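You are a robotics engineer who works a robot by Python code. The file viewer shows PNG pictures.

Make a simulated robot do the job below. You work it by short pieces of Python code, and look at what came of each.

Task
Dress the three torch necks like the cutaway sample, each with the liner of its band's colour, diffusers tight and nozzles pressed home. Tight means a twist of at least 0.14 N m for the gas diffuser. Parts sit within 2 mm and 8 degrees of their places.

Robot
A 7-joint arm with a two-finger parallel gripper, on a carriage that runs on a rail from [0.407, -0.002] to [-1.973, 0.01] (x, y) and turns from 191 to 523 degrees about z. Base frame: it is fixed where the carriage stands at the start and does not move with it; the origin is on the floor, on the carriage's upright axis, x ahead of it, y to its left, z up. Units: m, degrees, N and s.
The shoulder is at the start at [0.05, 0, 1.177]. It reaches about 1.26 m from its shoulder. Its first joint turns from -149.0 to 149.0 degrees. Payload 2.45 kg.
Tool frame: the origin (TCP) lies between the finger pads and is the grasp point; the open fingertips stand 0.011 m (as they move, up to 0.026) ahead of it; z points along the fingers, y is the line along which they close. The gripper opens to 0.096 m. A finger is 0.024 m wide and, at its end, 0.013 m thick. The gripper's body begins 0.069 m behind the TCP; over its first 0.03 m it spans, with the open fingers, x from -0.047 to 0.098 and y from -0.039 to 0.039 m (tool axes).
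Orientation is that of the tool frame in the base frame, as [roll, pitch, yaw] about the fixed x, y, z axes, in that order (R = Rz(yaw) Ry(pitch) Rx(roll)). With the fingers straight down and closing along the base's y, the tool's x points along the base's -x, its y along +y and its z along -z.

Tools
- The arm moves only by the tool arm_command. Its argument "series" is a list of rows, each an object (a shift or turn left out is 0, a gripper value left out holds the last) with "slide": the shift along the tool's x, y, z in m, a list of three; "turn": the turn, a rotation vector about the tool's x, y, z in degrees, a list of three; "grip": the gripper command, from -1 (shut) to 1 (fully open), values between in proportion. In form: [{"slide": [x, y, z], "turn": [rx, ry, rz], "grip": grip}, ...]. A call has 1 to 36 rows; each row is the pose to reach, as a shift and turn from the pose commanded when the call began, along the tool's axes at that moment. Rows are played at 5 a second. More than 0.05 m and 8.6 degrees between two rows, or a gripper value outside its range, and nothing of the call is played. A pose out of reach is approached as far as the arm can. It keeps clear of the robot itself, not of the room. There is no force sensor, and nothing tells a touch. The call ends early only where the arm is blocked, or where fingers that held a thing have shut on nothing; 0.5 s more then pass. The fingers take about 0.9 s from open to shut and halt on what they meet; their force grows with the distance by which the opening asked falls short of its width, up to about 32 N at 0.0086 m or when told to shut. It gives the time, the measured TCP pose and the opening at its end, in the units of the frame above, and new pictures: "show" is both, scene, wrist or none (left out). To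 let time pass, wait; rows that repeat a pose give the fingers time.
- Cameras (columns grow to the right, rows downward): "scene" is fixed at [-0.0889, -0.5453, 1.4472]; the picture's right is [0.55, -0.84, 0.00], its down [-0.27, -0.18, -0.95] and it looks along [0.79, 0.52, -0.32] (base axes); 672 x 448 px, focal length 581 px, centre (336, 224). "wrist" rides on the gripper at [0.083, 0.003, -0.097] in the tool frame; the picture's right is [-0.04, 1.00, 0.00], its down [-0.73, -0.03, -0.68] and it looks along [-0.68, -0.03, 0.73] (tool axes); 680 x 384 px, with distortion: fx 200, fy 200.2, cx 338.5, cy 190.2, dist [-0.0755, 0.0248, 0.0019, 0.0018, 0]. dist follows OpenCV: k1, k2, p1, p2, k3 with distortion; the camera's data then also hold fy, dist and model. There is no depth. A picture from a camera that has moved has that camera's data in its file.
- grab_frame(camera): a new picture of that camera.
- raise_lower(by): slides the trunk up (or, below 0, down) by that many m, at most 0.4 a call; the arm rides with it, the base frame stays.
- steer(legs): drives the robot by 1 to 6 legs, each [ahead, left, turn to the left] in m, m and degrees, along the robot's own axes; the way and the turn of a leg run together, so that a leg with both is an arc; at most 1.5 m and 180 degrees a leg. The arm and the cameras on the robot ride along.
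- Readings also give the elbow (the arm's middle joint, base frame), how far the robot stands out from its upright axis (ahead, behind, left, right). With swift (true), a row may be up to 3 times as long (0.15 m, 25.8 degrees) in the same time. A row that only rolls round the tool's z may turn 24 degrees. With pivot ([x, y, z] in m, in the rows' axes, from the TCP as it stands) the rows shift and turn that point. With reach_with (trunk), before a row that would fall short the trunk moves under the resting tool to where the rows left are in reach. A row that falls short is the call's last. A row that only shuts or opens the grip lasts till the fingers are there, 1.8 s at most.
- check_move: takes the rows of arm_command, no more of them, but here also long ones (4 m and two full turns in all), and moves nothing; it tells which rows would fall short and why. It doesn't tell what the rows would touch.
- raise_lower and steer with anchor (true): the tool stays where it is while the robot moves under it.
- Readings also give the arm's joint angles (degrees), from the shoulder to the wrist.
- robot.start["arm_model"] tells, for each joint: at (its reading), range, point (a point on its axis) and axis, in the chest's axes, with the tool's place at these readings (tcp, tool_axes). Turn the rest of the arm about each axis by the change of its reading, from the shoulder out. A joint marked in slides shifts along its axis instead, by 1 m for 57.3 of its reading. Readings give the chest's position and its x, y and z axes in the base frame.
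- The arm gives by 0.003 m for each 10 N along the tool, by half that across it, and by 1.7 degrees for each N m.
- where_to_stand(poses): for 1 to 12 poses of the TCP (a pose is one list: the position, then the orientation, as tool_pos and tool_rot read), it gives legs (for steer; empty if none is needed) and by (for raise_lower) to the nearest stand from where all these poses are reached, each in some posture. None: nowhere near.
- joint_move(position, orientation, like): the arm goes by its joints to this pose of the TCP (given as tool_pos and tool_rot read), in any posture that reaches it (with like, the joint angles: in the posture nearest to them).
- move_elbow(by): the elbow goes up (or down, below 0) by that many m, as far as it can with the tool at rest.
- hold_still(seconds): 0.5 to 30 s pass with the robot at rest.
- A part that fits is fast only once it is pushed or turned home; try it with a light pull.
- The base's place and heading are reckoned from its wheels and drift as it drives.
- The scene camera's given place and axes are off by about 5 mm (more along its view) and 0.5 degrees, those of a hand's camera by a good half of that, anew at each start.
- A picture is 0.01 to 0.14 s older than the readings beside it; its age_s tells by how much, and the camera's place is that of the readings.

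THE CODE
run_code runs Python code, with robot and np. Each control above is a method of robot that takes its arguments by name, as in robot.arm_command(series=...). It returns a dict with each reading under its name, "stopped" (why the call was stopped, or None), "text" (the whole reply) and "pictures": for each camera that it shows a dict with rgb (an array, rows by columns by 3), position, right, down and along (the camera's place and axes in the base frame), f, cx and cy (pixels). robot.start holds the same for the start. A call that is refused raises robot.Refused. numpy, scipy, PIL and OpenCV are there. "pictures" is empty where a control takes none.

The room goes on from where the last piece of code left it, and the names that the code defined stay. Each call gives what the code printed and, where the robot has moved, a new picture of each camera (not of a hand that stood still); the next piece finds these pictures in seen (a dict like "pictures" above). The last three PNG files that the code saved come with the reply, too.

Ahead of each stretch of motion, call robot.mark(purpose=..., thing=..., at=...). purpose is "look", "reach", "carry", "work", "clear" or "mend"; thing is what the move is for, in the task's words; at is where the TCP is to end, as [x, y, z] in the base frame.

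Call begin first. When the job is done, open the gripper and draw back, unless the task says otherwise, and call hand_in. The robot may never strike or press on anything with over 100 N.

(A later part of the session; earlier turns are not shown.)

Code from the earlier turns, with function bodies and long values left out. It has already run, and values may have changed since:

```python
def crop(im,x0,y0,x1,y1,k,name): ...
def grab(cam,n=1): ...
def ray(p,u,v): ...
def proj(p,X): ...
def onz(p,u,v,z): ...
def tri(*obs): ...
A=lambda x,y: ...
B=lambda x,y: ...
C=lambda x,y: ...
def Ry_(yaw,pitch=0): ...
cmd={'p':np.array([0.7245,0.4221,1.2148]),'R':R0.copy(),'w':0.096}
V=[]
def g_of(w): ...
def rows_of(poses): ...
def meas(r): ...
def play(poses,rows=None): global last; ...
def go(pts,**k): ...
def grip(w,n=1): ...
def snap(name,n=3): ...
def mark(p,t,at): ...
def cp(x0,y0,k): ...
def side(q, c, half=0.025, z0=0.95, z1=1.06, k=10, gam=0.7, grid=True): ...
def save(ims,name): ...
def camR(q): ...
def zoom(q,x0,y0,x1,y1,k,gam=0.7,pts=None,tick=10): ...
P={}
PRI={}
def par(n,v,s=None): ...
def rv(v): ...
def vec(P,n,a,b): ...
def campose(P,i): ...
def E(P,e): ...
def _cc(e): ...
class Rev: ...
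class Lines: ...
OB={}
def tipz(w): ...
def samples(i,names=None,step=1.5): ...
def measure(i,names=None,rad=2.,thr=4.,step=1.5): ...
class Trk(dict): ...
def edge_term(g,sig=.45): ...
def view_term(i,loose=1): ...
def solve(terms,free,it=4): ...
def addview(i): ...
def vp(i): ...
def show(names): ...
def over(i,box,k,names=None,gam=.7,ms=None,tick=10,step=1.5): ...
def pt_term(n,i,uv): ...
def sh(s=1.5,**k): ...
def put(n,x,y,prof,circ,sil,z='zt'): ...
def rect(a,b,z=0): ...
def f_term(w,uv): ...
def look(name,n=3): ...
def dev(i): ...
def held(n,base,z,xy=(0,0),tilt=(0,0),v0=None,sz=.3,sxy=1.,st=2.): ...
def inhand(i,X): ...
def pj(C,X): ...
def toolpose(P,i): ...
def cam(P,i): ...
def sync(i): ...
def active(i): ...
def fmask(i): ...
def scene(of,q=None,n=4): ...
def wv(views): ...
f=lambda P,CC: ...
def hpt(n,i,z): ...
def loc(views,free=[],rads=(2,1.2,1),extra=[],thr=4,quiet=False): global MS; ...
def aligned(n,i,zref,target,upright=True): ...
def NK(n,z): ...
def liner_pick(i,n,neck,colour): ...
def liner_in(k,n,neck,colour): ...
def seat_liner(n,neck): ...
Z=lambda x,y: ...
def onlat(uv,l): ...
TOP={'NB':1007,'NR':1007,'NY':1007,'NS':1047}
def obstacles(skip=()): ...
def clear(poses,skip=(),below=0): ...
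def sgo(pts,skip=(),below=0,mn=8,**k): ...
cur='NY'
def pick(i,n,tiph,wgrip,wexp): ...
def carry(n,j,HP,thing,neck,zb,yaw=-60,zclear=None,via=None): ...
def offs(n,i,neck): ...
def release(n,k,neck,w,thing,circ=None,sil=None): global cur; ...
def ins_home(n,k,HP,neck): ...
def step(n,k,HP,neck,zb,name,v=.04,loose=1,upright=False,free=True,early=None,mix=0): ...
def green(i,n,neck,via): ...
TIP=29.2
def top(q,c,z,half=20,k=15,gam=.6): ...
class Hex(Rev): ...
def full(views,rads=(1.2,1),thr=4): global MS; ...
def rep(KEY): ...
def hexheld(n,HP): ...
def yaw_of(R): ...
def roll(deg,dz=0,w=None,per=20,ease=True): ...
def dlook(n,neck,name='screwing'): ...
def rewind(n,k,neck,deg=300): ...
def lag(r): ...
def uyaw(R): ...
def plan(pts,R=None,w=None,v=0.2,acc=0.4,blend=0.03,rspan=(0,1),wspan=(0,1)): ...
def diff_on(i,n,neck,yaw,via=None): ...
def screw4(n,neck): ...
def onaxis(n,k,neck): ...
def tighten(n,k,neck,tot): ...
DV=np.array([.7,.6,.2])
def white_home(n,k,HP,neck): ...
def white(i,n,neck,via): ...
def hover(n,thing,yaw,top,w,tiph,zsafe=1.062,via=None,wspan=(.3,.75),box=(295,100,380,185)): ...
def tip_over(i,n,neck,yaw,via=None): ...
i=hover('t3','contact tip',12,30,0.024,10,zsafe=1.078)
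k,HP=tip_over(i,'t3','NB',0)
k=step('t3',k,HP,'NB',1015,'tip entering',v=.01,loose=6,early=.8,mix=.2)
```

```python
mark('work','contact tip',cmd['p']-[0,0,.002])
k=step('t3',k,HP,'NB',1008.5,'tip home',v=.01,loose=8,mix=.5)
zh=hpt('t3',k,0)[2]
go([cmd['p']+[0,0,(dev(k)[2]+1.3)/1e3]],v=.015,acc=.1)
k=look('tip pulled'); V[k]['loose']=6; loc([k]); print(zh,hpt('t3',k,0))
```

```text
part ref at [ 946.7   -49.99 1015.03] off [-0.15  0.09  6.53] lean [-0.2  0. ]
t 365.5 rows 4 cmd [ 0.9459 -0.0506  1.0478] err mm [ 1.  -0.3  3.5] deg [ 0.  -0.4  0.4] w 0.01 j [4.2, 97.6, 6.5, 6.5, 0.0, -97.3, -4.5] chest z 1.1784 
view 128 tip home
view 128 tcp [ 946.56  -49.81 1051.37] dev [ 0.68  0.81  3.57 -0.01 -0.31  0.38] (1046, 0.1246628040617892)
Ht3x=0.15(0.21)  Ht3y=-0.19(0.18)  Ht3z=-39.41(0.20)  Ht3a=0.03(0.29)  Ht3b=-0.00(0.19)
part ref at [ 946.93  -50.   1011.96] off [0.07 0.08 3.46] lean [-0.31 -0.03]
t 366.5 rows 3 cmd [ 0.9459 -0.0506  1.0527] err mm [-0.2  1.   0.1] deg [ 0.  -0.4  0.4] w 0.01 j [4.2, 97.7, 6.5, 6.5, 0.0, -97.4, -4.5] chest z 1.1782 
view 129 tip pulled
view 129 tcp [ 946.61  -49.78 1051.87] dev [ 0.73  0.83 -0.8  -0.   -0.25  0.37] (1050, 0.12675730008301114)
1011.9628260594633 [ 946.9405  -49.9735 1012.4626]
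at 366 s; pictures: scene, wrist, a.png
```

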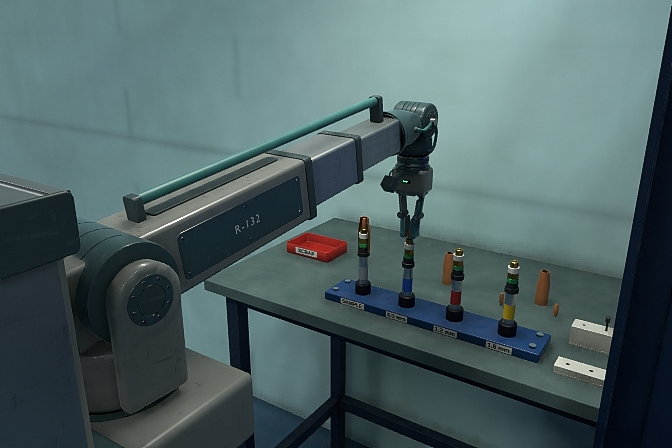

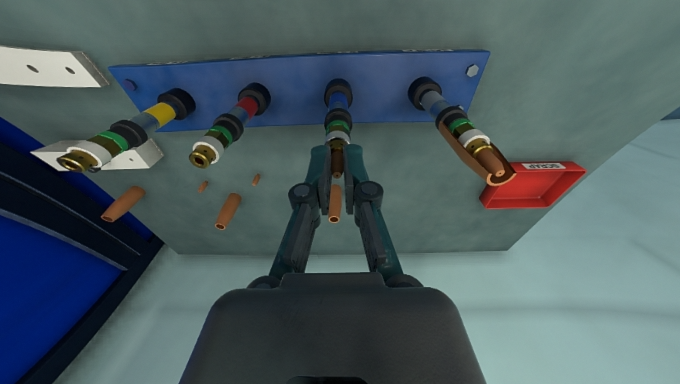

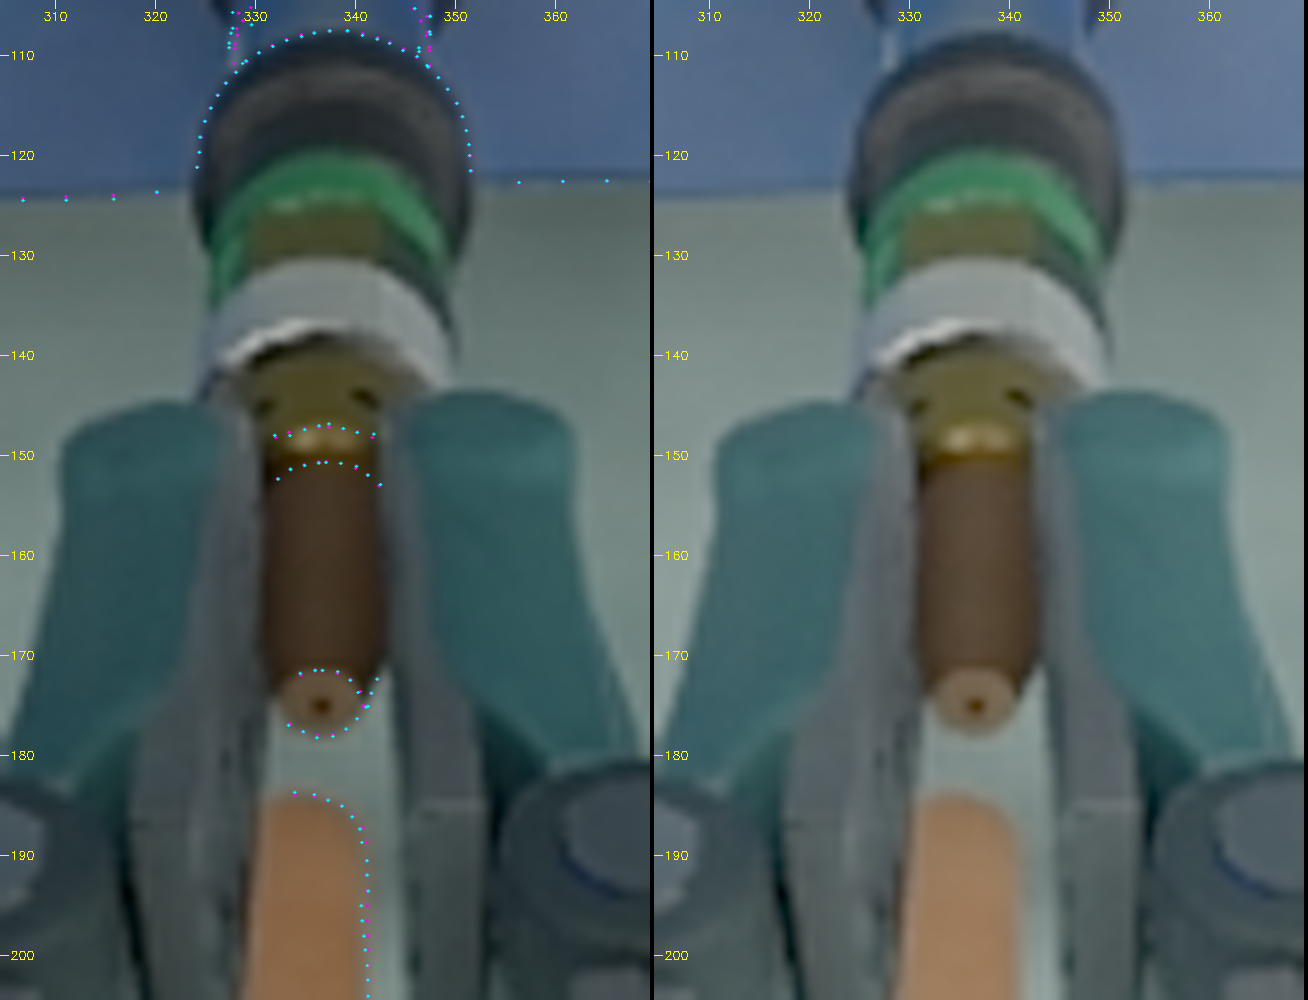

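```python
go([cmd['p']+[0,0,.0015]],v=.015,acc=.1)
k=look('tip pulled'); V[k]['loose']=6; loc([k]); print(zh,hpt('t3',k,0))
save([side(V[128],NK('NB',0)/1e3,half=.017,z0=.97,z1=1.055,k=11),side(V[128],NK('NS',0)/1e3,half=.017,z0=.97,z1=1.055,k=11),side(V[128],NK('NR',0)/1e3,half=.017,z0=.97,z1=1.055,k=11)],'a.png')
```

```text
t 367.1 rows 2 cmd [ 0.9459 -0.0506  1.0542] err mm [ 0.  -0.2  0.5] deg [ 0.  -0.4  0.4] w 0.01 j [4.2, 97.8, 6.5, 6.5, 0.0, -97.6, -4.5] chest z 1.1783 
view 130 tip pulled
view 130 tcp [ 946.48  -49.82 1054.15] dev [ 0.59  0.79 -0.02 -0.01 -0.26  0.38] (1041, 0.1303382278994724)
1011.9628260594633 [ 946.8075  -50.0166 1014.7432]
at 367 s; pictures: scene, wrist, a.png
```

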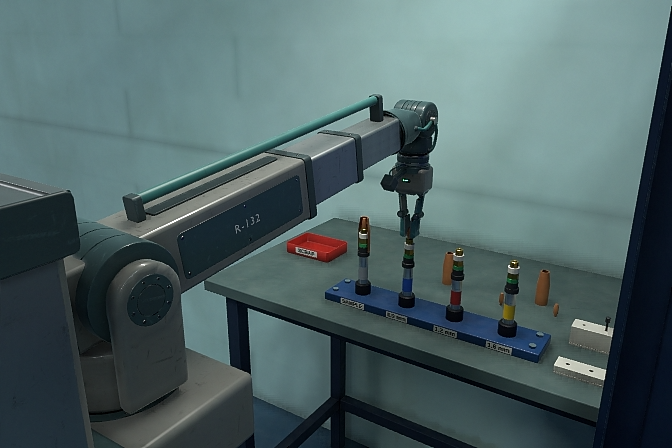

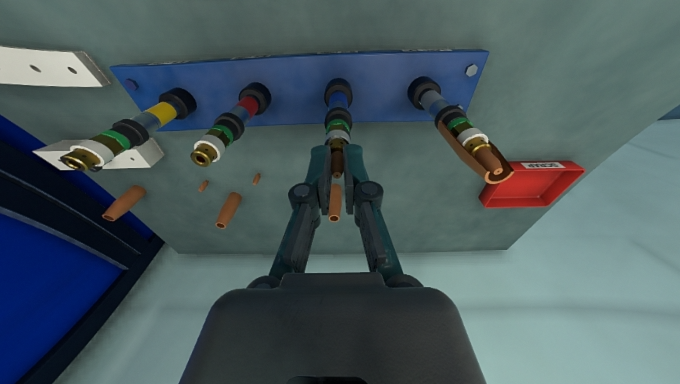

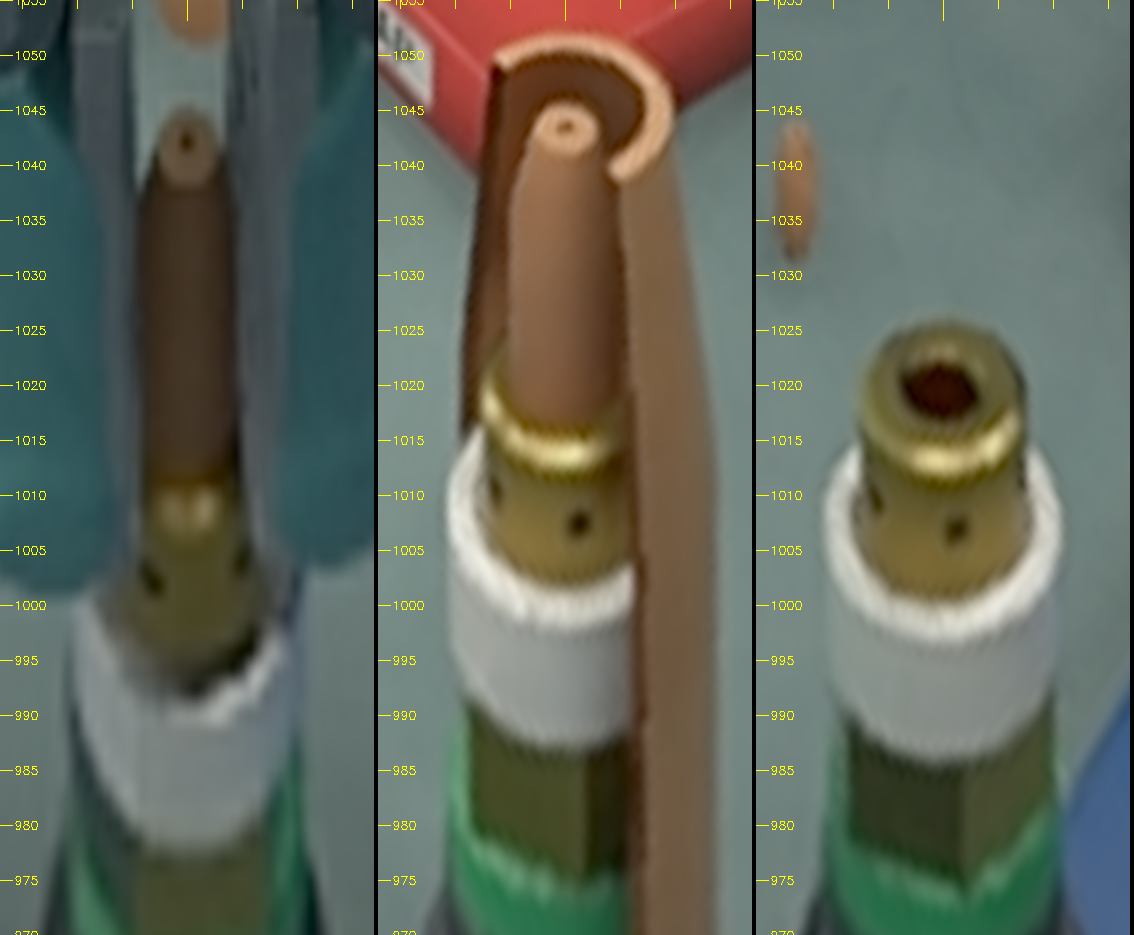

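```python
k=step('t3',k,HP,'NB',1011.3,'tip home',v=.01,loose=8,mix=.5)
release('t3',k,'NB',0.026,'contact tip',circ=[4],sil=[2,3]); TOP['NB']=1044
i=hover('t1','contact tip',0,30,0.026,10,zsafe=1.10)
def tip_over(i,n,neck,yaw,via=None):
    assert np.linalg.norm(inhand(i,NK(n,877))[:2])<2.5 and clear([(cmd['p']-[0,0,.029],cmd['R'],cmd['w'])],skip=(n,))>=9
    j,HP=pick(i,n,10,0.0,0.01); par('H'+n+'a',.001,.5); par('H'+n+'b',.001,.25)
    OB['H'+n].circ=[2,4]; OB['H'+n].sil=[0,2,3]
    loc([j],HP,rads=(1,1),thr=3,quiet=True)
    return carry(n,j,HP,'contact tip',neck,1022.5,yaw=yaw,via=via),HP
def tip_in(n,k,HP,neck):
    assert np.linalg.norm(offs(n,k,neck))<1.3
    k=step(n,k,HP,neck,1011.3,'tip home',v=.01,loose=8,early=.8,mix=.2)
    assert hpt(n,k,0)[2]<1013.8
    return k
k,HP=tip_over(i,'t1','NR',0)
k=tip_in('t1',k,HP,'NR')
save([side(V[k],NK('NB',0)/1e3,half=.017,z0=.97,z1=1.055,k=11),side(V[k],NK('NS',0)/1e3,half=.017,z0=.97,z1=1.055,k=11)],'b.png')
```

```text
part ref at [ 946.81  -50.02 1014.74] off [-0.05  0.07  3.44] lean [-0.26 -0.03]
t 368.1 rows 3 cmd [ 0.9459 -0.0506  1.0507] err mm [0.5 1.2 0.9] deg [ 0.  -0.4  0.4] w 0.01 j [4.2, 97.6, 6.5, 6.5, 0.0, -97.3, -4.5] chest z 1.1783 
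view 131 tip home
view 131 tcp [ 946.56  -49.82 1051.43] dev [ 0.68  0.77  0.7  -0.01 -0.27  0.38] (1049, 0.1297050785248771)
Ht3x=0.16(0.20)  Ht3y=-0.20(0.18)  Ht3z=-39.41(0.20)  Ht3a=0.03(0.29)  Ht3b=-0.00(0.19)
part ref at [ 946.9   -50.02 1012.01] off [0.05 0.06 0.71] lean [-0.27 -0.02]
t 368.8 rows 1 cmd [ 0.9459 -0.0506  1.0511] err mm [0.5 1.2 0.5] deg [ 0.  -0.3 -0. ] w 0.0255 j [4.2, 97.6, 6.5, 6.5, 0.0, -97.3, -4.0] chest z 1.1783 
clear [(36, ('camera', 'NR')), (43, ('camera', 'NY')), (43, ('knuckle', 'n2')), (53, ('finger', 'n2'))]
t 371.9 rows 13 cmd [ 1.0955 -0.2111  0.9144] err mm [ 1.1  0.7 -0.9] deg [ 0.  -0.2 -0. ] w 0.0255 j [14.3, 86.9, 11.3, 11.3, 0.1, -86.7, -14.0] chest z 1.1783 
view 132 over t1
view 132 tcp [1096.46 -209.68  914.75] dev [ 1.    1.41  0.32 -0.01 -0.24 -0.11] (542, 0.11278205241671233)
t1x=1096.01(0.14)  t1y=-210.49(0.10)
in hand [ -0.6069  -0.814  -37.3213]
clear [(33, ('body', 'n2')), (36, ('camera', 'NR')), (43, ('camera', 'NY')), (43, ('knuckle', 'n2'))]
t 373.2 rows 4 cmd [ 1.095  -0.2117  0.8863] err mm [0.5 1.6 1.2] deg [ 0.  -0.3 -0. ] w 0.0255 j [14.3, 85.1, 11.3, 11.3, 0.1, -84.8, -14.1] chest z 1.1783 
t 374.3 rows 1 cmd [ 1.095  -0.2117  0.8863] err mm [0.6 1.6 1.1] deg [ 0.  -0.3 -0. ] w 0.0102 j [14.3, 85.1, 11.3, 11.3, 0.1, -84.8, -14.1] chest z 1.1783 
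view 133 t1 gripped
at grasp [  0.3356   0.1102 -39.604 ] dev [0.4863 1.1541 0.7256]
clear [(35, ('body', 'n2')), (42, ('camera', 'NY')), (43, ('knuckle', 'n2')), (52, ('finger', 'n2'))]
t 377.4 rows 12 cmd [ 0.9452 -0.1604  1.0619] err mm [0.7 2.1 0.5] deg [ 0.  -0.2 -0. ] w 0.0102 j [13.3, 98.3, 7.0, 7.0, 0.0, -98.0, -13.0] chest z 1.1783 
view 134 t1 over NR
view 134 tcp [ 946.11 -159.25 1061.92] dev [ 0.95  1.15  0.03 -0.   -0.23 -0.13] (994, 0.1233476198775366)
Ht1x=0.52(0.23)  Ht1y=-0.22(0.24)  Ht1z=-39.59(0.20)  Ht1a=0.07(0.45)  Ht1b=-0.00(0.24)
part ref at [ 946.79 -159.47 1022.33] off [ 0.58  0.6  -0.17] lean [-0.23 -0.07]
part ref at [ 946.79 -159.47 1022.33] off [ 0.58  0.6  11.03] lean [-0.23 -0.07]
t 379.0 rows 7 cmd [ 0.9446 -0.1609  1.0509] err mm [1.8 0.3 1.8] deg [ 0.  -0.3 -0. ] w 0.0102 j [13.4, 97.5, 6.9, 6.9, 0.0, -97.2, -13.1] chest z 1.1783 
view 135 tip home
view 135 tcp [ 945.5  -160.32 1051.69] dev [ 0.86  0.57  0.83 -0.02 -0.28 -0.13] (999, 0.11412133638939337)
Ht1x=0.54(0.22)  Ht1y=-0.28(0.23)  Ht1z=-39.59(0.20)  Ht1a=-0.02(0.45)  Ht1b=-0.01(0.24)
part ref at [ 946.22 -160.61 1012.1 ] off [ 0.   -0.54  0.8 ] lean [-0.28  0.04]
at 379 s; pictures: scene, wrist, a.png, b.png
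```

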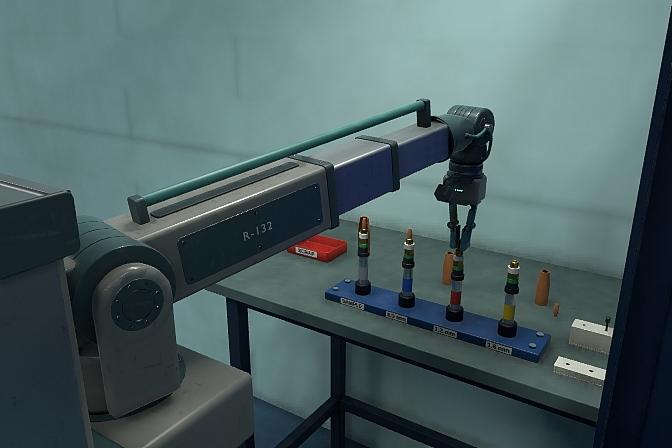

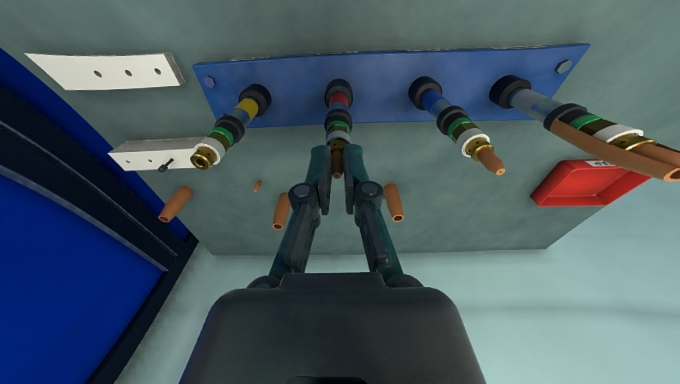

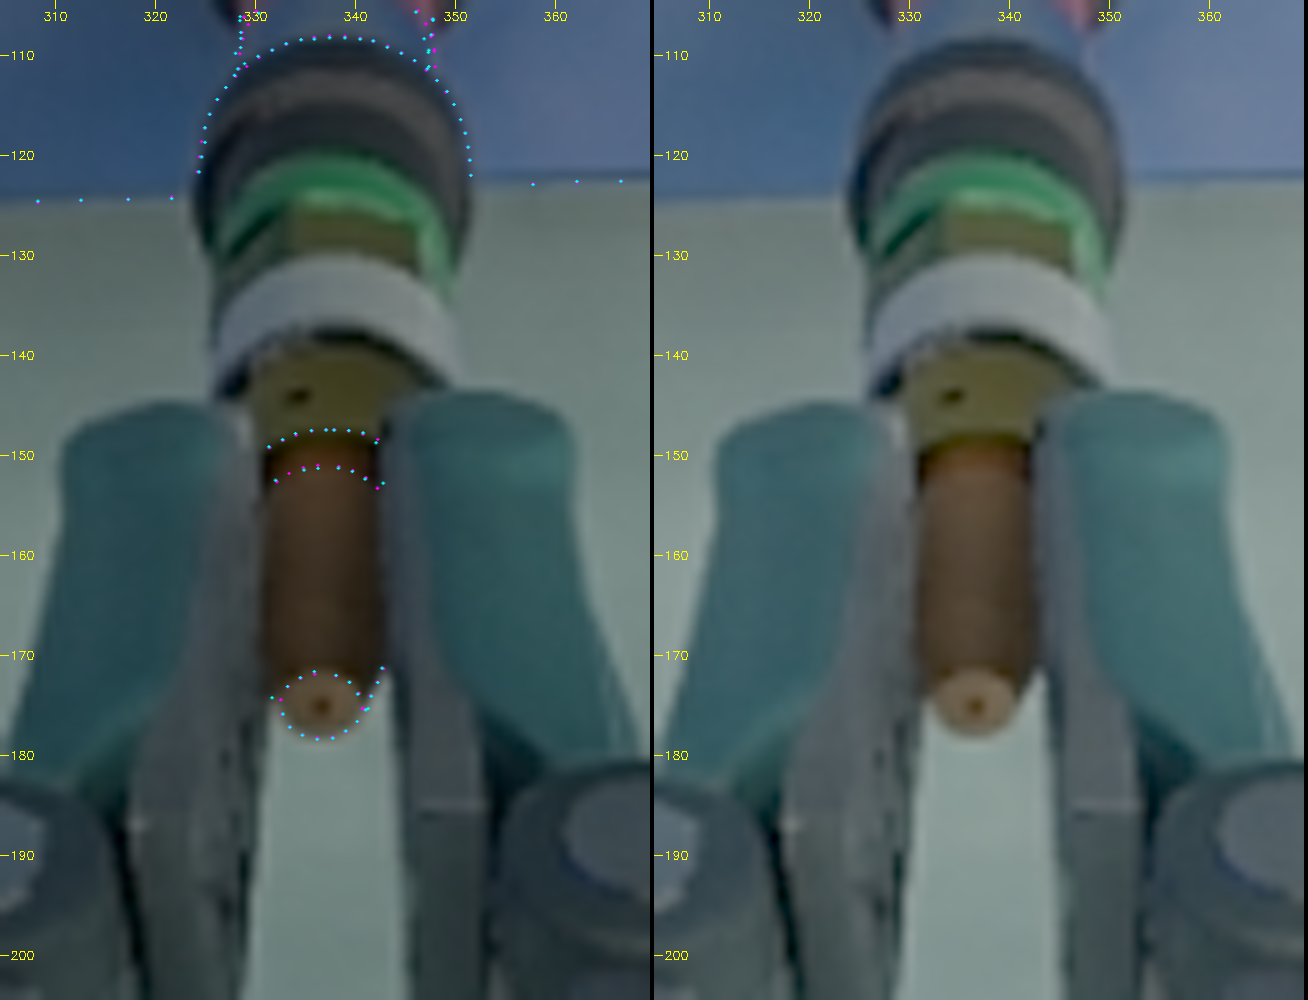

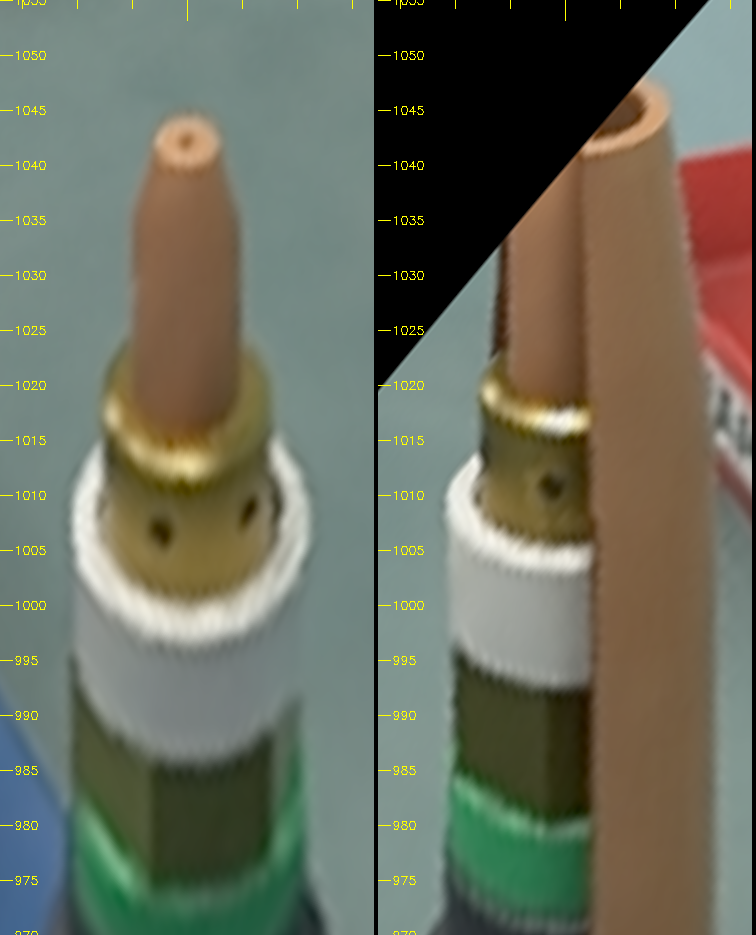

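```python
release('t1',k,'NR',0.026,'contact tip',circ=[4],sil=[2,3]); TOP['NR']=1044
i=hover('t2','contact tip',0,30,0.026,10,zsafe=1.10)
k,HP=tip_over(i,'t2','NY',0)
k=tip_in('t2',k,HP,'NY')
save([side(V[k],NK('NR',0)/1e3,half=.017,z0=.95,z1=1.055,k=9),side(V[i],NK('n2',0)/1e3,half=.02,z0=.835,z1=.94,k=9),side(V[i+1],NK('n3',0)/1e3,half=.02,z0=.835,z1=.94,k=9),side(V[133],NK('n1',0)/1e3,half=.02,z0=.835,z1=.94,k=9)],'b.png')
```

```text
t 379.8 rows 1 cmd [ 0.9446 -0.1609  1.0514] err mm [ 0.3  1.6 -0.6] deg [ 0.  -0.3 -0. ] w 0.0257 j [13.4, 97.4, 6.9, 6.9, 0.0, -97.1, -13.1] chest z 1.1783 
clear [(19, ('knuckle', 'n2')), (27, ('finger', 'n2')), (50, ('camera', 'NY')), (57, ('body', 'n2'))]
t 383.1 rows 14 cmd [ 1.1085 -0.3256  0.9144] err mm [2.1 1.5 0.6] deg [ 0.  -0.3 -0. ] w 0.0257 j [21.2, 87.1, 12.7, 12.7, 0.1, -86.8, -20.9] chest z 1.1783 
view 136 over t2
view 136 tcp [1110.   -324.7   915.13] dev [ 1.53  0.94  0.71 -0.04 -0.26 -0.12] (594, 0.15039668472013962)
t2x=1109.20(0.14)  t2y=-324.86(0.10)
in hand [ -0.9718  -0.1377 -37.7065]
clear [(19, ('knuckle', 'n2')), (27, ('finger', 'n2')), (28, ('body', 'n2')), (47, ('boom', 'NR'))]
t 384.4 rows 4 cmd [ 1.1077 -0.3257  0.8859] err mm [0.5 1.2 1. ] deg [ 0.  -0.3 -0. ] w 0.0257 j [21.2, 85.3, 12.7, 12.7, 0.1, -85.0, -20.9] chest z 1.1783 
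t 385.2 rows 1 cmd [ 1.1077 -0.3257  0.8859] err mm [0.5 1.2 0.7] deg [ 0.  -0.3 -0. ] w 0.0101 j [21.2, 85.3, 12.7, 12.7, 0.1, -85.0, -20.9] chest z 1.1783 
view 137 t2 gripped
at grasp [  0.1309  -0.4828 -38.8828] dev [1.2115 1.3084 0.3917]
clear [(19, ('knuckle', 'n2')), (28, ('finger', 'n2')), (30, ('body', 'n2')), (31, ('part', 'n2'))]
t 388.3 rows 13 cmd [ 0.9446 -0.2706  1.0612] err mm [-0.5  0.4  0.9] deg [ 0.  -0.2 -0. ] w 0.0101 j [21.8, 97.9, 7.9, 7.9, 0.1, -97.7, -21.6] chest z 1.1783 
view 138 t2 over NY
view 138 tcp [ 945.27 -269.89 1061.91] dev [ 0.71  0.68  0.74 -0.05 -0.25 -0.15] (1134, 0.13884355171972929)
Ht2x=0.23(0.22)  Ht2y=-0.28(0.23)  Ht2z=-38.87(0.20)  Ht2a=-0.15(0.43)  Ht2b=0.03(0.24)
part ref at [ 945.67 -270.2  1023.04] off [ 0.14 -0.09  0.54] lean [-0.21  0.2 ]
part ref at [ 945.67 -270.2  1023.04] off [ 0.14 -0.09 11.74] lean [-0.21  0.2 ]
t 389.9 rows 7 cmd [ 0.9444 -0.2705  1.0494] err mm [1.5 0.6 1.1] deg [ 0.  -0.3 -0. ] w 0.0101 j [21.8, 97.1, 7.8, 7.8, 0.1, -96.8, -21.6] chest z 1.1783 
view 139 tip home
view 139 tcp [ 945.26 -269.66 1050.95] dev [ 0.85  0.8   1.52 -0.07 -0.32 -0.15] (1126, 0.12190385725886907)
Ht2x=0.25(0.23)  Ht2y=-0.18(0.24)  Ht2z=-38.88(0.20)  Ht2a=-0.00(0.46)  Ht2b=0.02(0.24)
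part ref at [ 945.72 -269.89 1012.08] off [0.2  0.22 0.78] lean [-0.3   0.08]
at 390 s; pictures: scene, wrist, a.png, b.png
```

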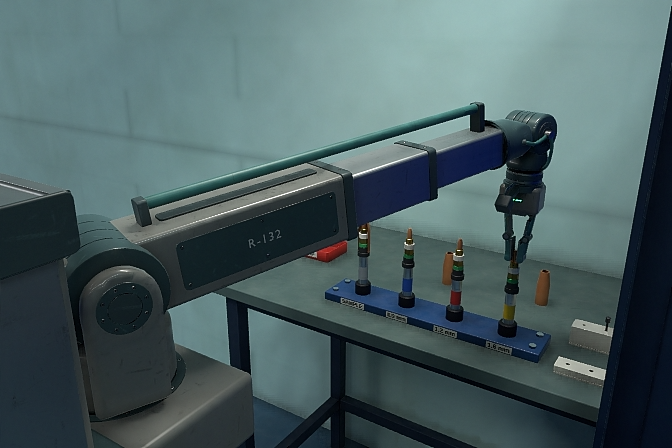

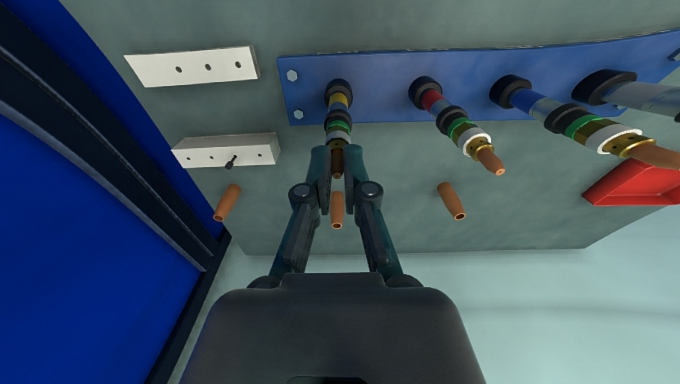

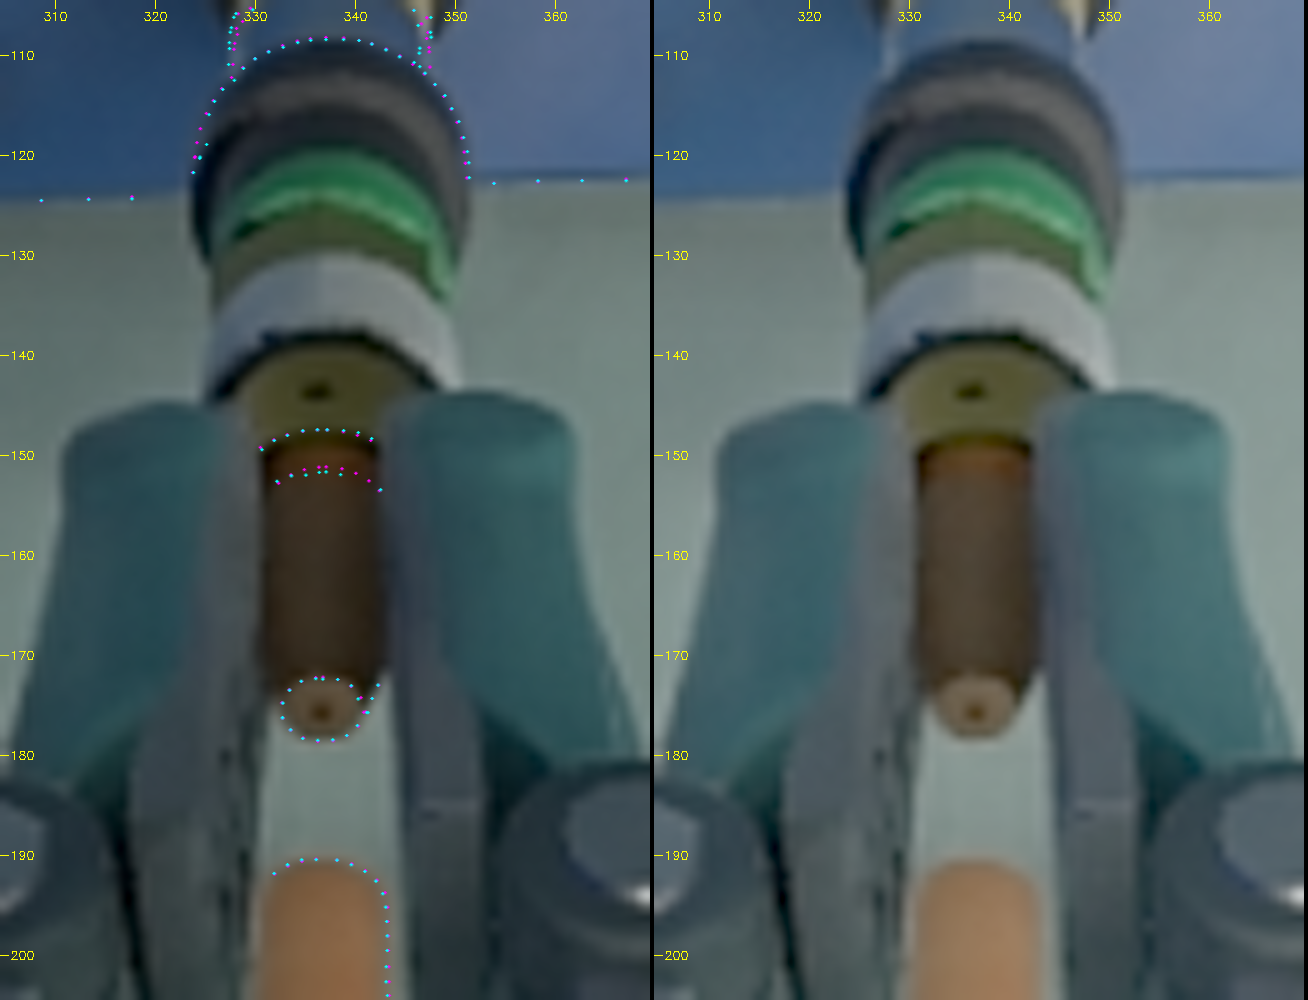

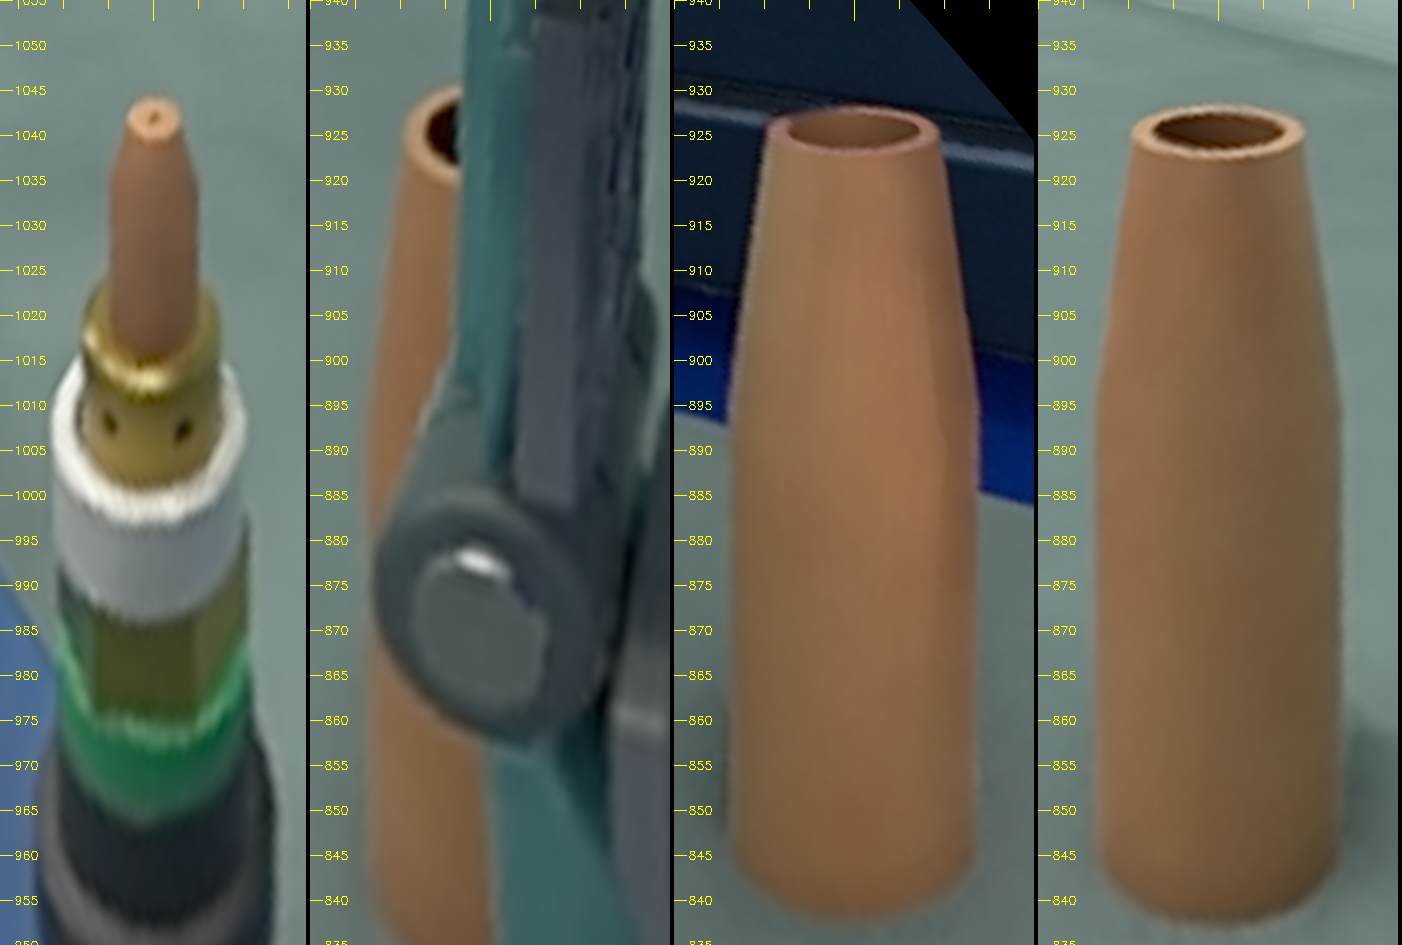

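```python
print('screen bar',[np.round(tri((V[4],*u),(V[17],*v))[0],3) for u,v in [((417,229),(452,219))]])
release('t2',k,'NY',0.028,'contact tip',circ=[4],sil=[2,3]); TOP['NY']=1044
def noz_over(i,n,neck):
    assert np.linalg.norm(inhand(i,NK(n,925))[:2])<3 and clear([(cmd['p']-[0,0,.066],cmd['R'],cmd['w'])],skip=(n,))>=9
    j,HP=pick(i,n,20,0.0,0.0272); par('H'+n+'a',.001,.5); par('H'+n+'b',.001,.3)
    loc([j],HP,rads=(1,1),thr=3,quiet=True)
    k=carry(n,j,HP,'nozzle',neck,1047,yaw=0)
    assert np.linalg.norm(offs(n,k,neck))<2.5
    return step(n,k,HP,neck,1012,'nozzle at white ring',mix=.5,early=3),HP
i=hover('n3','nozzle',-15,78,0.046,20,zsafe=1.10)
k,HP=noz_over(i,'n3','NY')
```

```text
screen bar [array([ 1.392, -0.645,  0.765])]
t 390.7 rows 2 cmd [ 0.9444 -0.2705  1.0507] err mm [ 1.4  0.6 -0.2] deg [ 0.1 -0.4 -0.1] w 0.0275 j [21.8, 97.1, 7.8, 7.8, 0.1, -96.7, -21.6] chest z 1.1782 
clear [(63, ('knuckle', 'NR')), (69, ('finger', 'NR')), (77, ('finger', 'block')), (95, ('body', 'NR'))]
t 394.1 rows 14 cmd [ 1.1269 -0.4955  0.9624] err mm [1.9 1.8 0.9] deg [-0.24 -0.14  0.1 ] w 0.0461 j [29.9, 90.1, 15.2, 15.2, -0.1, -89.9, -14.9] chest z 1.1783 
view 140 over n3
view 140 tcp [1128.06 -493.97  962.52] dev [ 1.11  1.53  0.1  -0.16 -0.1   0.11] (432, 0.12381005764618619)
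n3x=1127.69(0.10)  n3y=-494.71(0.09)
in hand [ -0.2577  -0.7292 -37.0962]
clear [(56, ('knuckle', 'block')), (61, ('boom', 'NY')), (62, ('finger', 'block')), (69, ('camera', 'Lk'))]
t 396.1 rows 7 cmd [ 1.1266 -0.4961  0.8965] err mm [ 2.3  1.7 -0.3] deg [-0.24 -0.14  0.1 ] w 0.0461 j [30.0, 86.3, 15.3, 15.3, -0.1, -86.0, -15.0] chest z 1.1783 
t 397.0 rows 1 cmd [ 1.1266 -0.4961  0.8965] err mm [ 2.3  1.9 -0.4] deg [-0.34 -0.12  0.1 ] w 0.0267 j [30.0, 86.3, 15.3, 15.3, -0.1, -86.0, -15.0] chest z 1.1783 
view 141 n3 gripped
at grasp [ -0.321    0.5528 -49.0878] dev [ 1.1086  0.9601 -0.0145]
clear [(58, ('knuckle', 'block')), (64, ('finger', 'block')), (65, ('part', 'block')), (70, ('camera', 'Lk'))]
t 400.7 rows 16 cmd [ 0.9451 -0.2707  1.0957] err mm [ 0.6 -0.1  0.3] deg [ 0.2 -0.1  0.1] w 0.0267 j [21.8, 100.5, 8.1, 8.1, 0.2, -100.4, -21.9] chest z 1.1783 
view 142 n3 over NY
view 142 tcp [ 945.83 -270.21 1095.83] dev [ 0.68  0.5   0.09  0.14 -0.11  0.15] (1037, 0.12616006366565802)
Hn3x=-0.27(0.12)  Hn3y=0.03(0.09)  Hn3z=-48.98(0.13)  Hn3a=0.57(0.07)  Hn3b=0.11(0.10)
part ref at [ 945.66 -270.06 1046.85] off [ 0.13  0.05 -0.15] lean [ 0.01 -0.71]
part ref at [ 945.66 -270.06 1046.85] off [ 0.13  0.05 34.85] lean [ 0.01 -0.71]
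t 402.5 rows 7 cmd [ 0.945  -0.2708  1.0609] err mm [1.6 0.4 0.6] deg [ 0.2 -0.1  0.2] w 0.0267 j [21.8, 97.8, 7.9, 7.9, 0.2, -97.8, -21.9] chest z 1.1783 
view 143 nozzle at white ring
view 143 tcp [ 945.86 -270.17 1061.09] dev [ 0.85  0.65  0.2   0.12 -0.13  0.14] (1098, 0.12490372893285132)
Hn3x=-0.23(0.11)  Hn3y=0.01(0.08)  Hn3z=-49.01(0.13)  Hn3a=0.56(0.07)  Hn3b=0.10(0.09)
part ref at [ 945.75 -270.07 1012.08] off [0.22 0.05 0.08] lean [-0.03 -0.67]
at 402 s; pictures: scene, wrist, a.png
```

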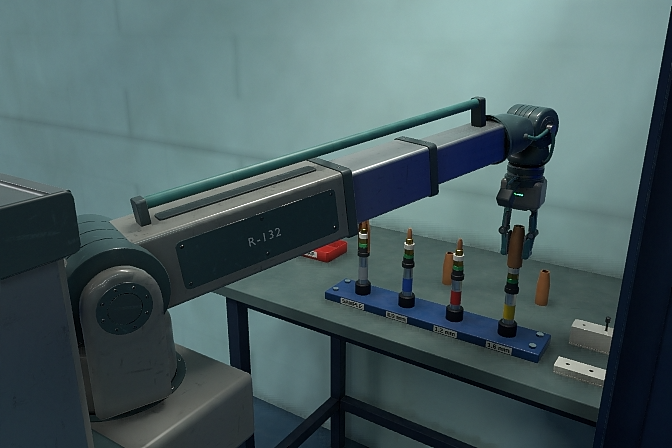

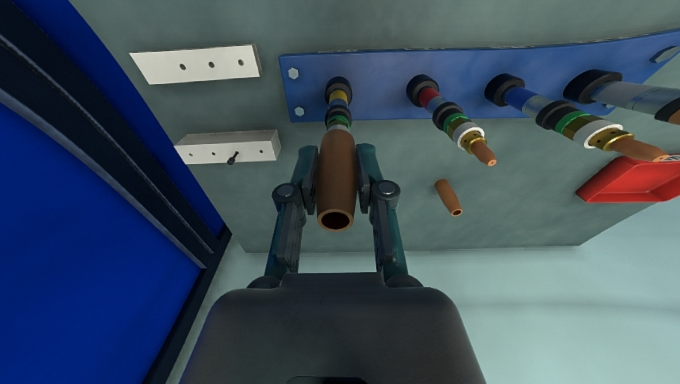

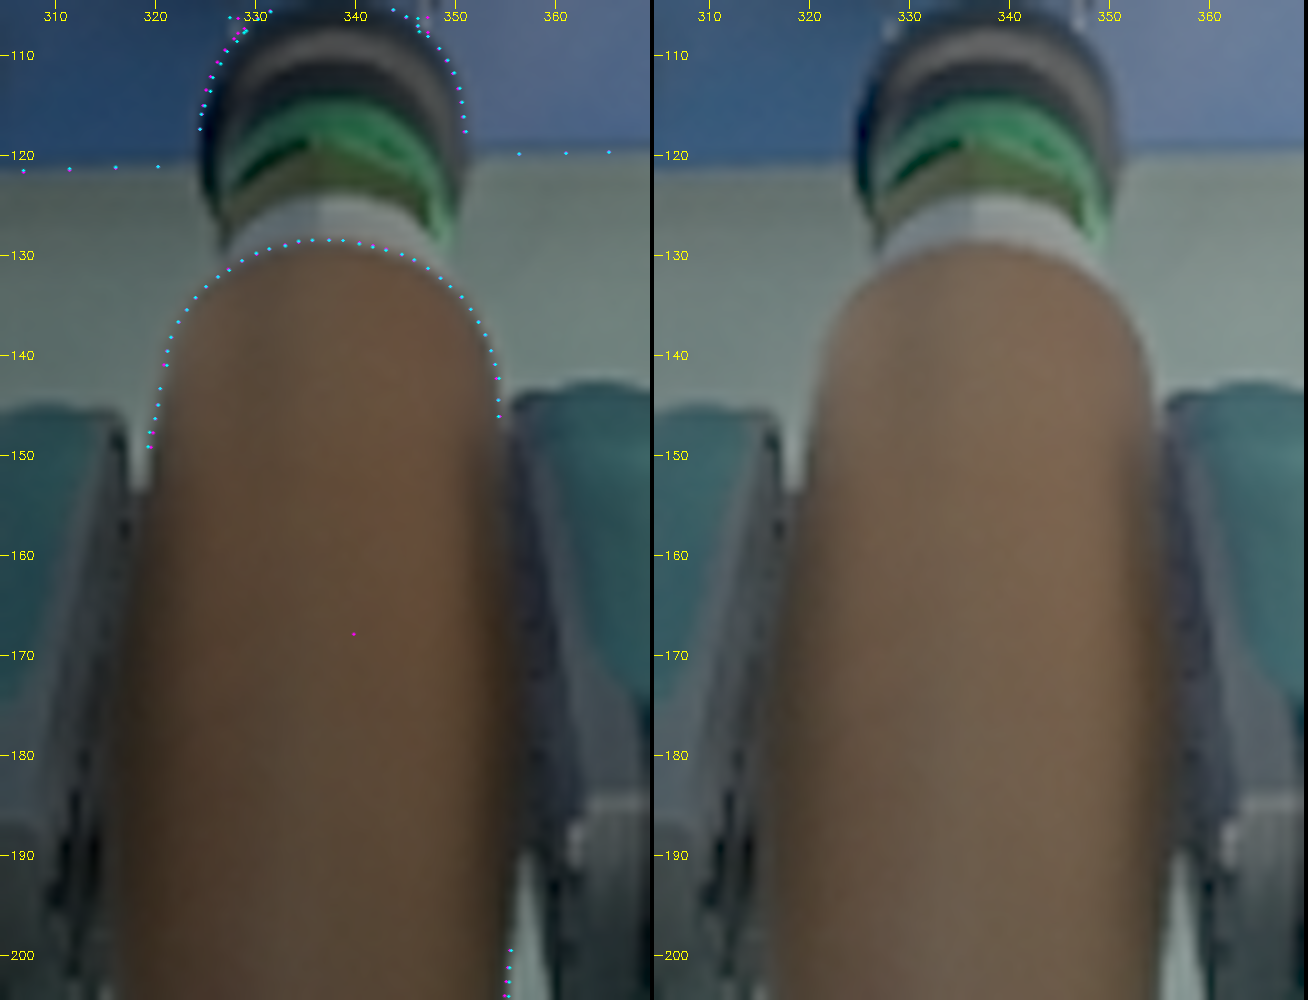

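```python
def noz_down(n,k,HP,neck,zs):
    for z in zs:
        assert np.linalg.norm(offs(n,k,neck))<1.2
        k=step(n,k,HP,neck,z,'nozzle sliding',v=.018,loose=8,early=1,mix=.2,upright=(z==zs[0]))
        if hpt(n,k,0)[2]>z+1.5: print('resists'); break
    return k
k=noz_down('n3',k,HP,'NY',[1000,985,972])
```

```text
part ref at [ 945.75 -270.07 1012.08] off [ 0.22  0.05 12.08] lean [-0.03 -0.67]
t 403.8 rows 5 cmd [ 0.9448 -0.2703  1.0488] err mm [ 1.1  0.3 -0.1] deg [0.17 0.07 0.2 ] w 0.0267 j [21.6, 96.9, 7.8, 7.8, -0.5, -96.7, -21.7] chest z 1.1783 
view 144 nozzle sliding
view 144 tcp [ 945.79 -269.29 1049.24] dev [ 0.95  0.99  0.44  0.08 -0.05  0.15] (1100, 0.11842186793346227)
Hn3x=-0.33(0.13)  Hn3y=-0.00(0.09)  Hn3z=-48.97(0.13)  Hn3a=0.55(0.07)  Hn3b=0.15(0.10)
part ref at [ 945.47 -269.8  1000.27] off [-0.05  0.32  0.27] lean [0.13 0.04]
part ref at [ 945.47 -269.8  1000.27] off [-0.05  0.32 15.27] lean [0.13 0.04]
t 405.3 rows 6 cmd [ 0.9449 -0.2705  1.0335] err mm [1.6 2.2 0.8] deg [0.17 0.07 0.2 ] w 0.0267 j [21.6, 95.8, 7.8, 7.8, -0.5, -95.6, -21.7] chest z 1.1783 
view 145 nozzle sliding
view 145 tcp [ 946.28 -269.28 1034.13] dev [ 1.34  1.23  0.6   0.1  -0.02  0.14] (1141, 0.1233979824469196)
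Hn3x=-0.45(0.11)  Hn3y=0.01(0.09)  Hn3z=-48.93(0.13)  Hn3a=0.56(0.07)  Hn3b=0.20(0.09)
part ref at [ 945.83 -269.77  985.2 ] off [0.3  0.35 0.2 ] lean [0.21 0.02]
part ref at [ 945.83 -269.77  985.2 ] off [ 0.3   0.35 13.2 ] lean [0.21 0.02]
t 406.8 rows 5 cmd [ 0.9448 -0.2707  1.0203] err mm [2.2 0.1 0.4] deg [0.17 0.07 0.2 ] w 0.0267 j [21.6, 94.7, 7.8, 7.8, -0.5, -94.5, -21.7] chest z 1.1783 
view 146 nozzle sliding
view 146 tcp [ 945.98 -269.79 1020.57] dev [ 1.21  0.95  0.24  0.09 -0.03  0.14] (1201, 0.12740300682428837)
Hn3x=-0.29(0.11)  Hn3y=0.03(0.10)  Hn3z=-49.00(0.13)  Hn3a=0.58(0.08)  Hn3b=0.14(0.09)
part ref at [ 945.69 -270.25  971.58] off [ 0.16 -0.14 -0.42] lean [0.14 0.01]
at 407 s; pictures: scene, wrist, a.png
```

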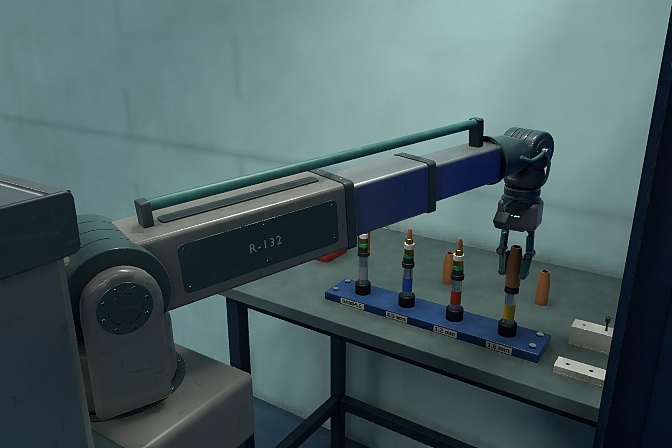

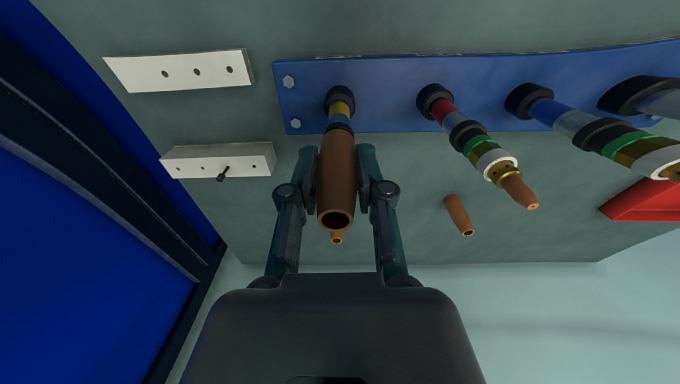

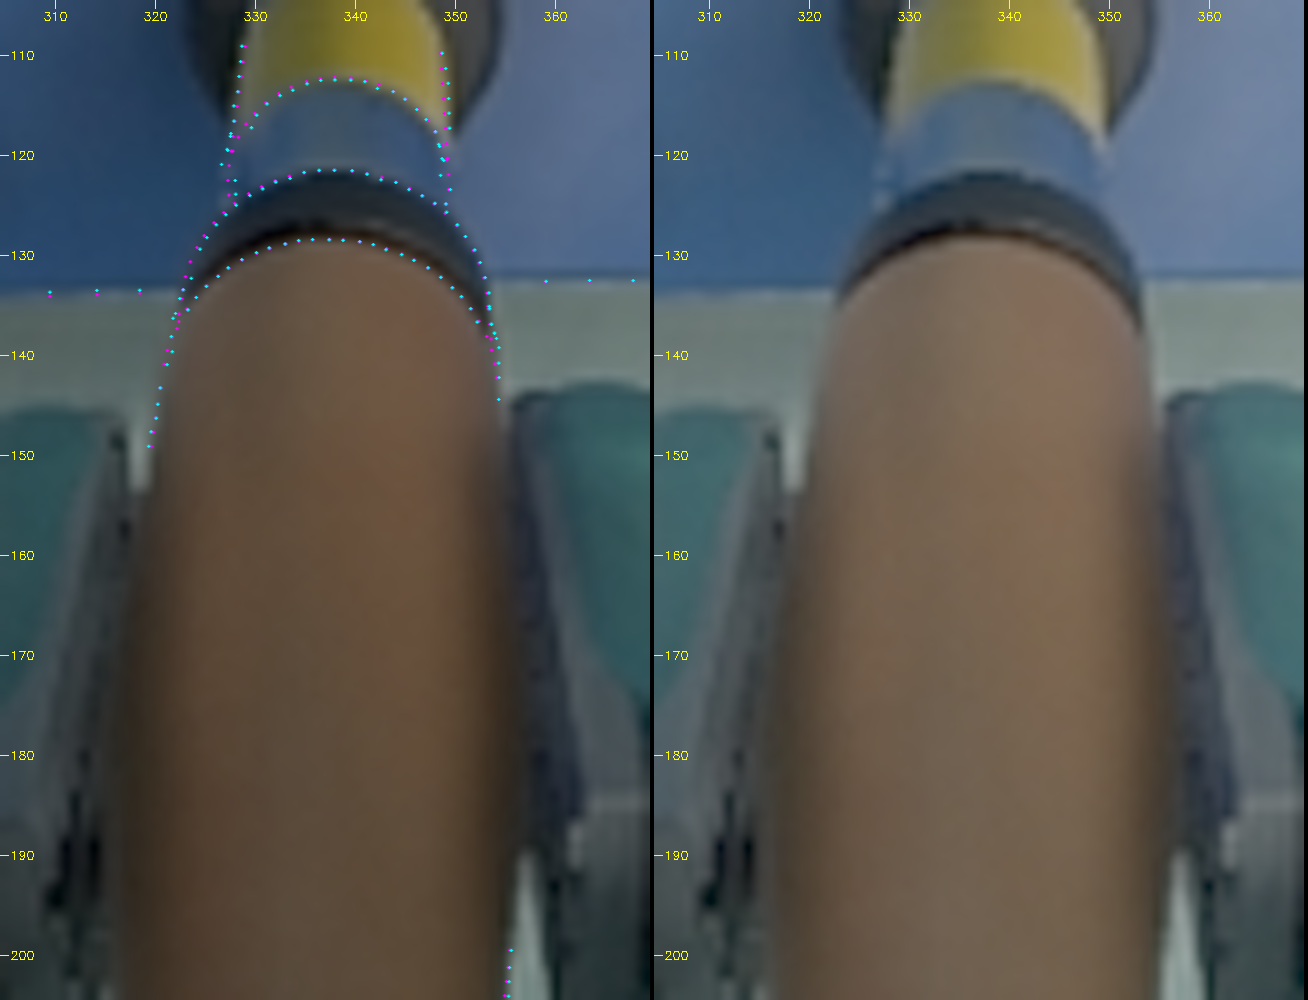

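```python
mark('work','nozzle',cmd['p']-[0,0,.005])
PRI['Hn3z']=(P['Hn3z'],1.5)
k=step('n3',k,HP,'NY',959,'nozzle pressed',v=.01,loose=15,mix=.5)
```

```text
part ref at [ 945.69 -270.25  971.58] off [ 0.16 -0.14 12.58] lean [0.14 0.01]
t 408.4 rows 7 cmd [ 0.9449 -0.2704  1.0078] err mm [1.  0.3 9.6] deg [ 0.07 -0.23  0.2 ] w 0.0267 j [21.6, 94.3, 7.8, 7.8, -0.5, -94.0, -21.7] chest z 1.1778 
view 147 nozzle pressed
view 147 tcp [ 945.47 -269.47 1016.2 ] dev [ 0.6   0.95  8.44  0.07 -0.22  0.16] (1230, 0.12768106605644344)
Hn3x=-0.43(0.13)  Hn3y=0.04(0.10)  Hn3z=-48.84(0.17)  Hn3a=0.58(0.08)  Hn3b=0.12(0.11)
part ref at [ 945.2  -269.95  967.36] off [-0.33  0.16  8.36] lean [-0.06  0.03]
at 408 s; pictures: scene, wrist, a.png
```

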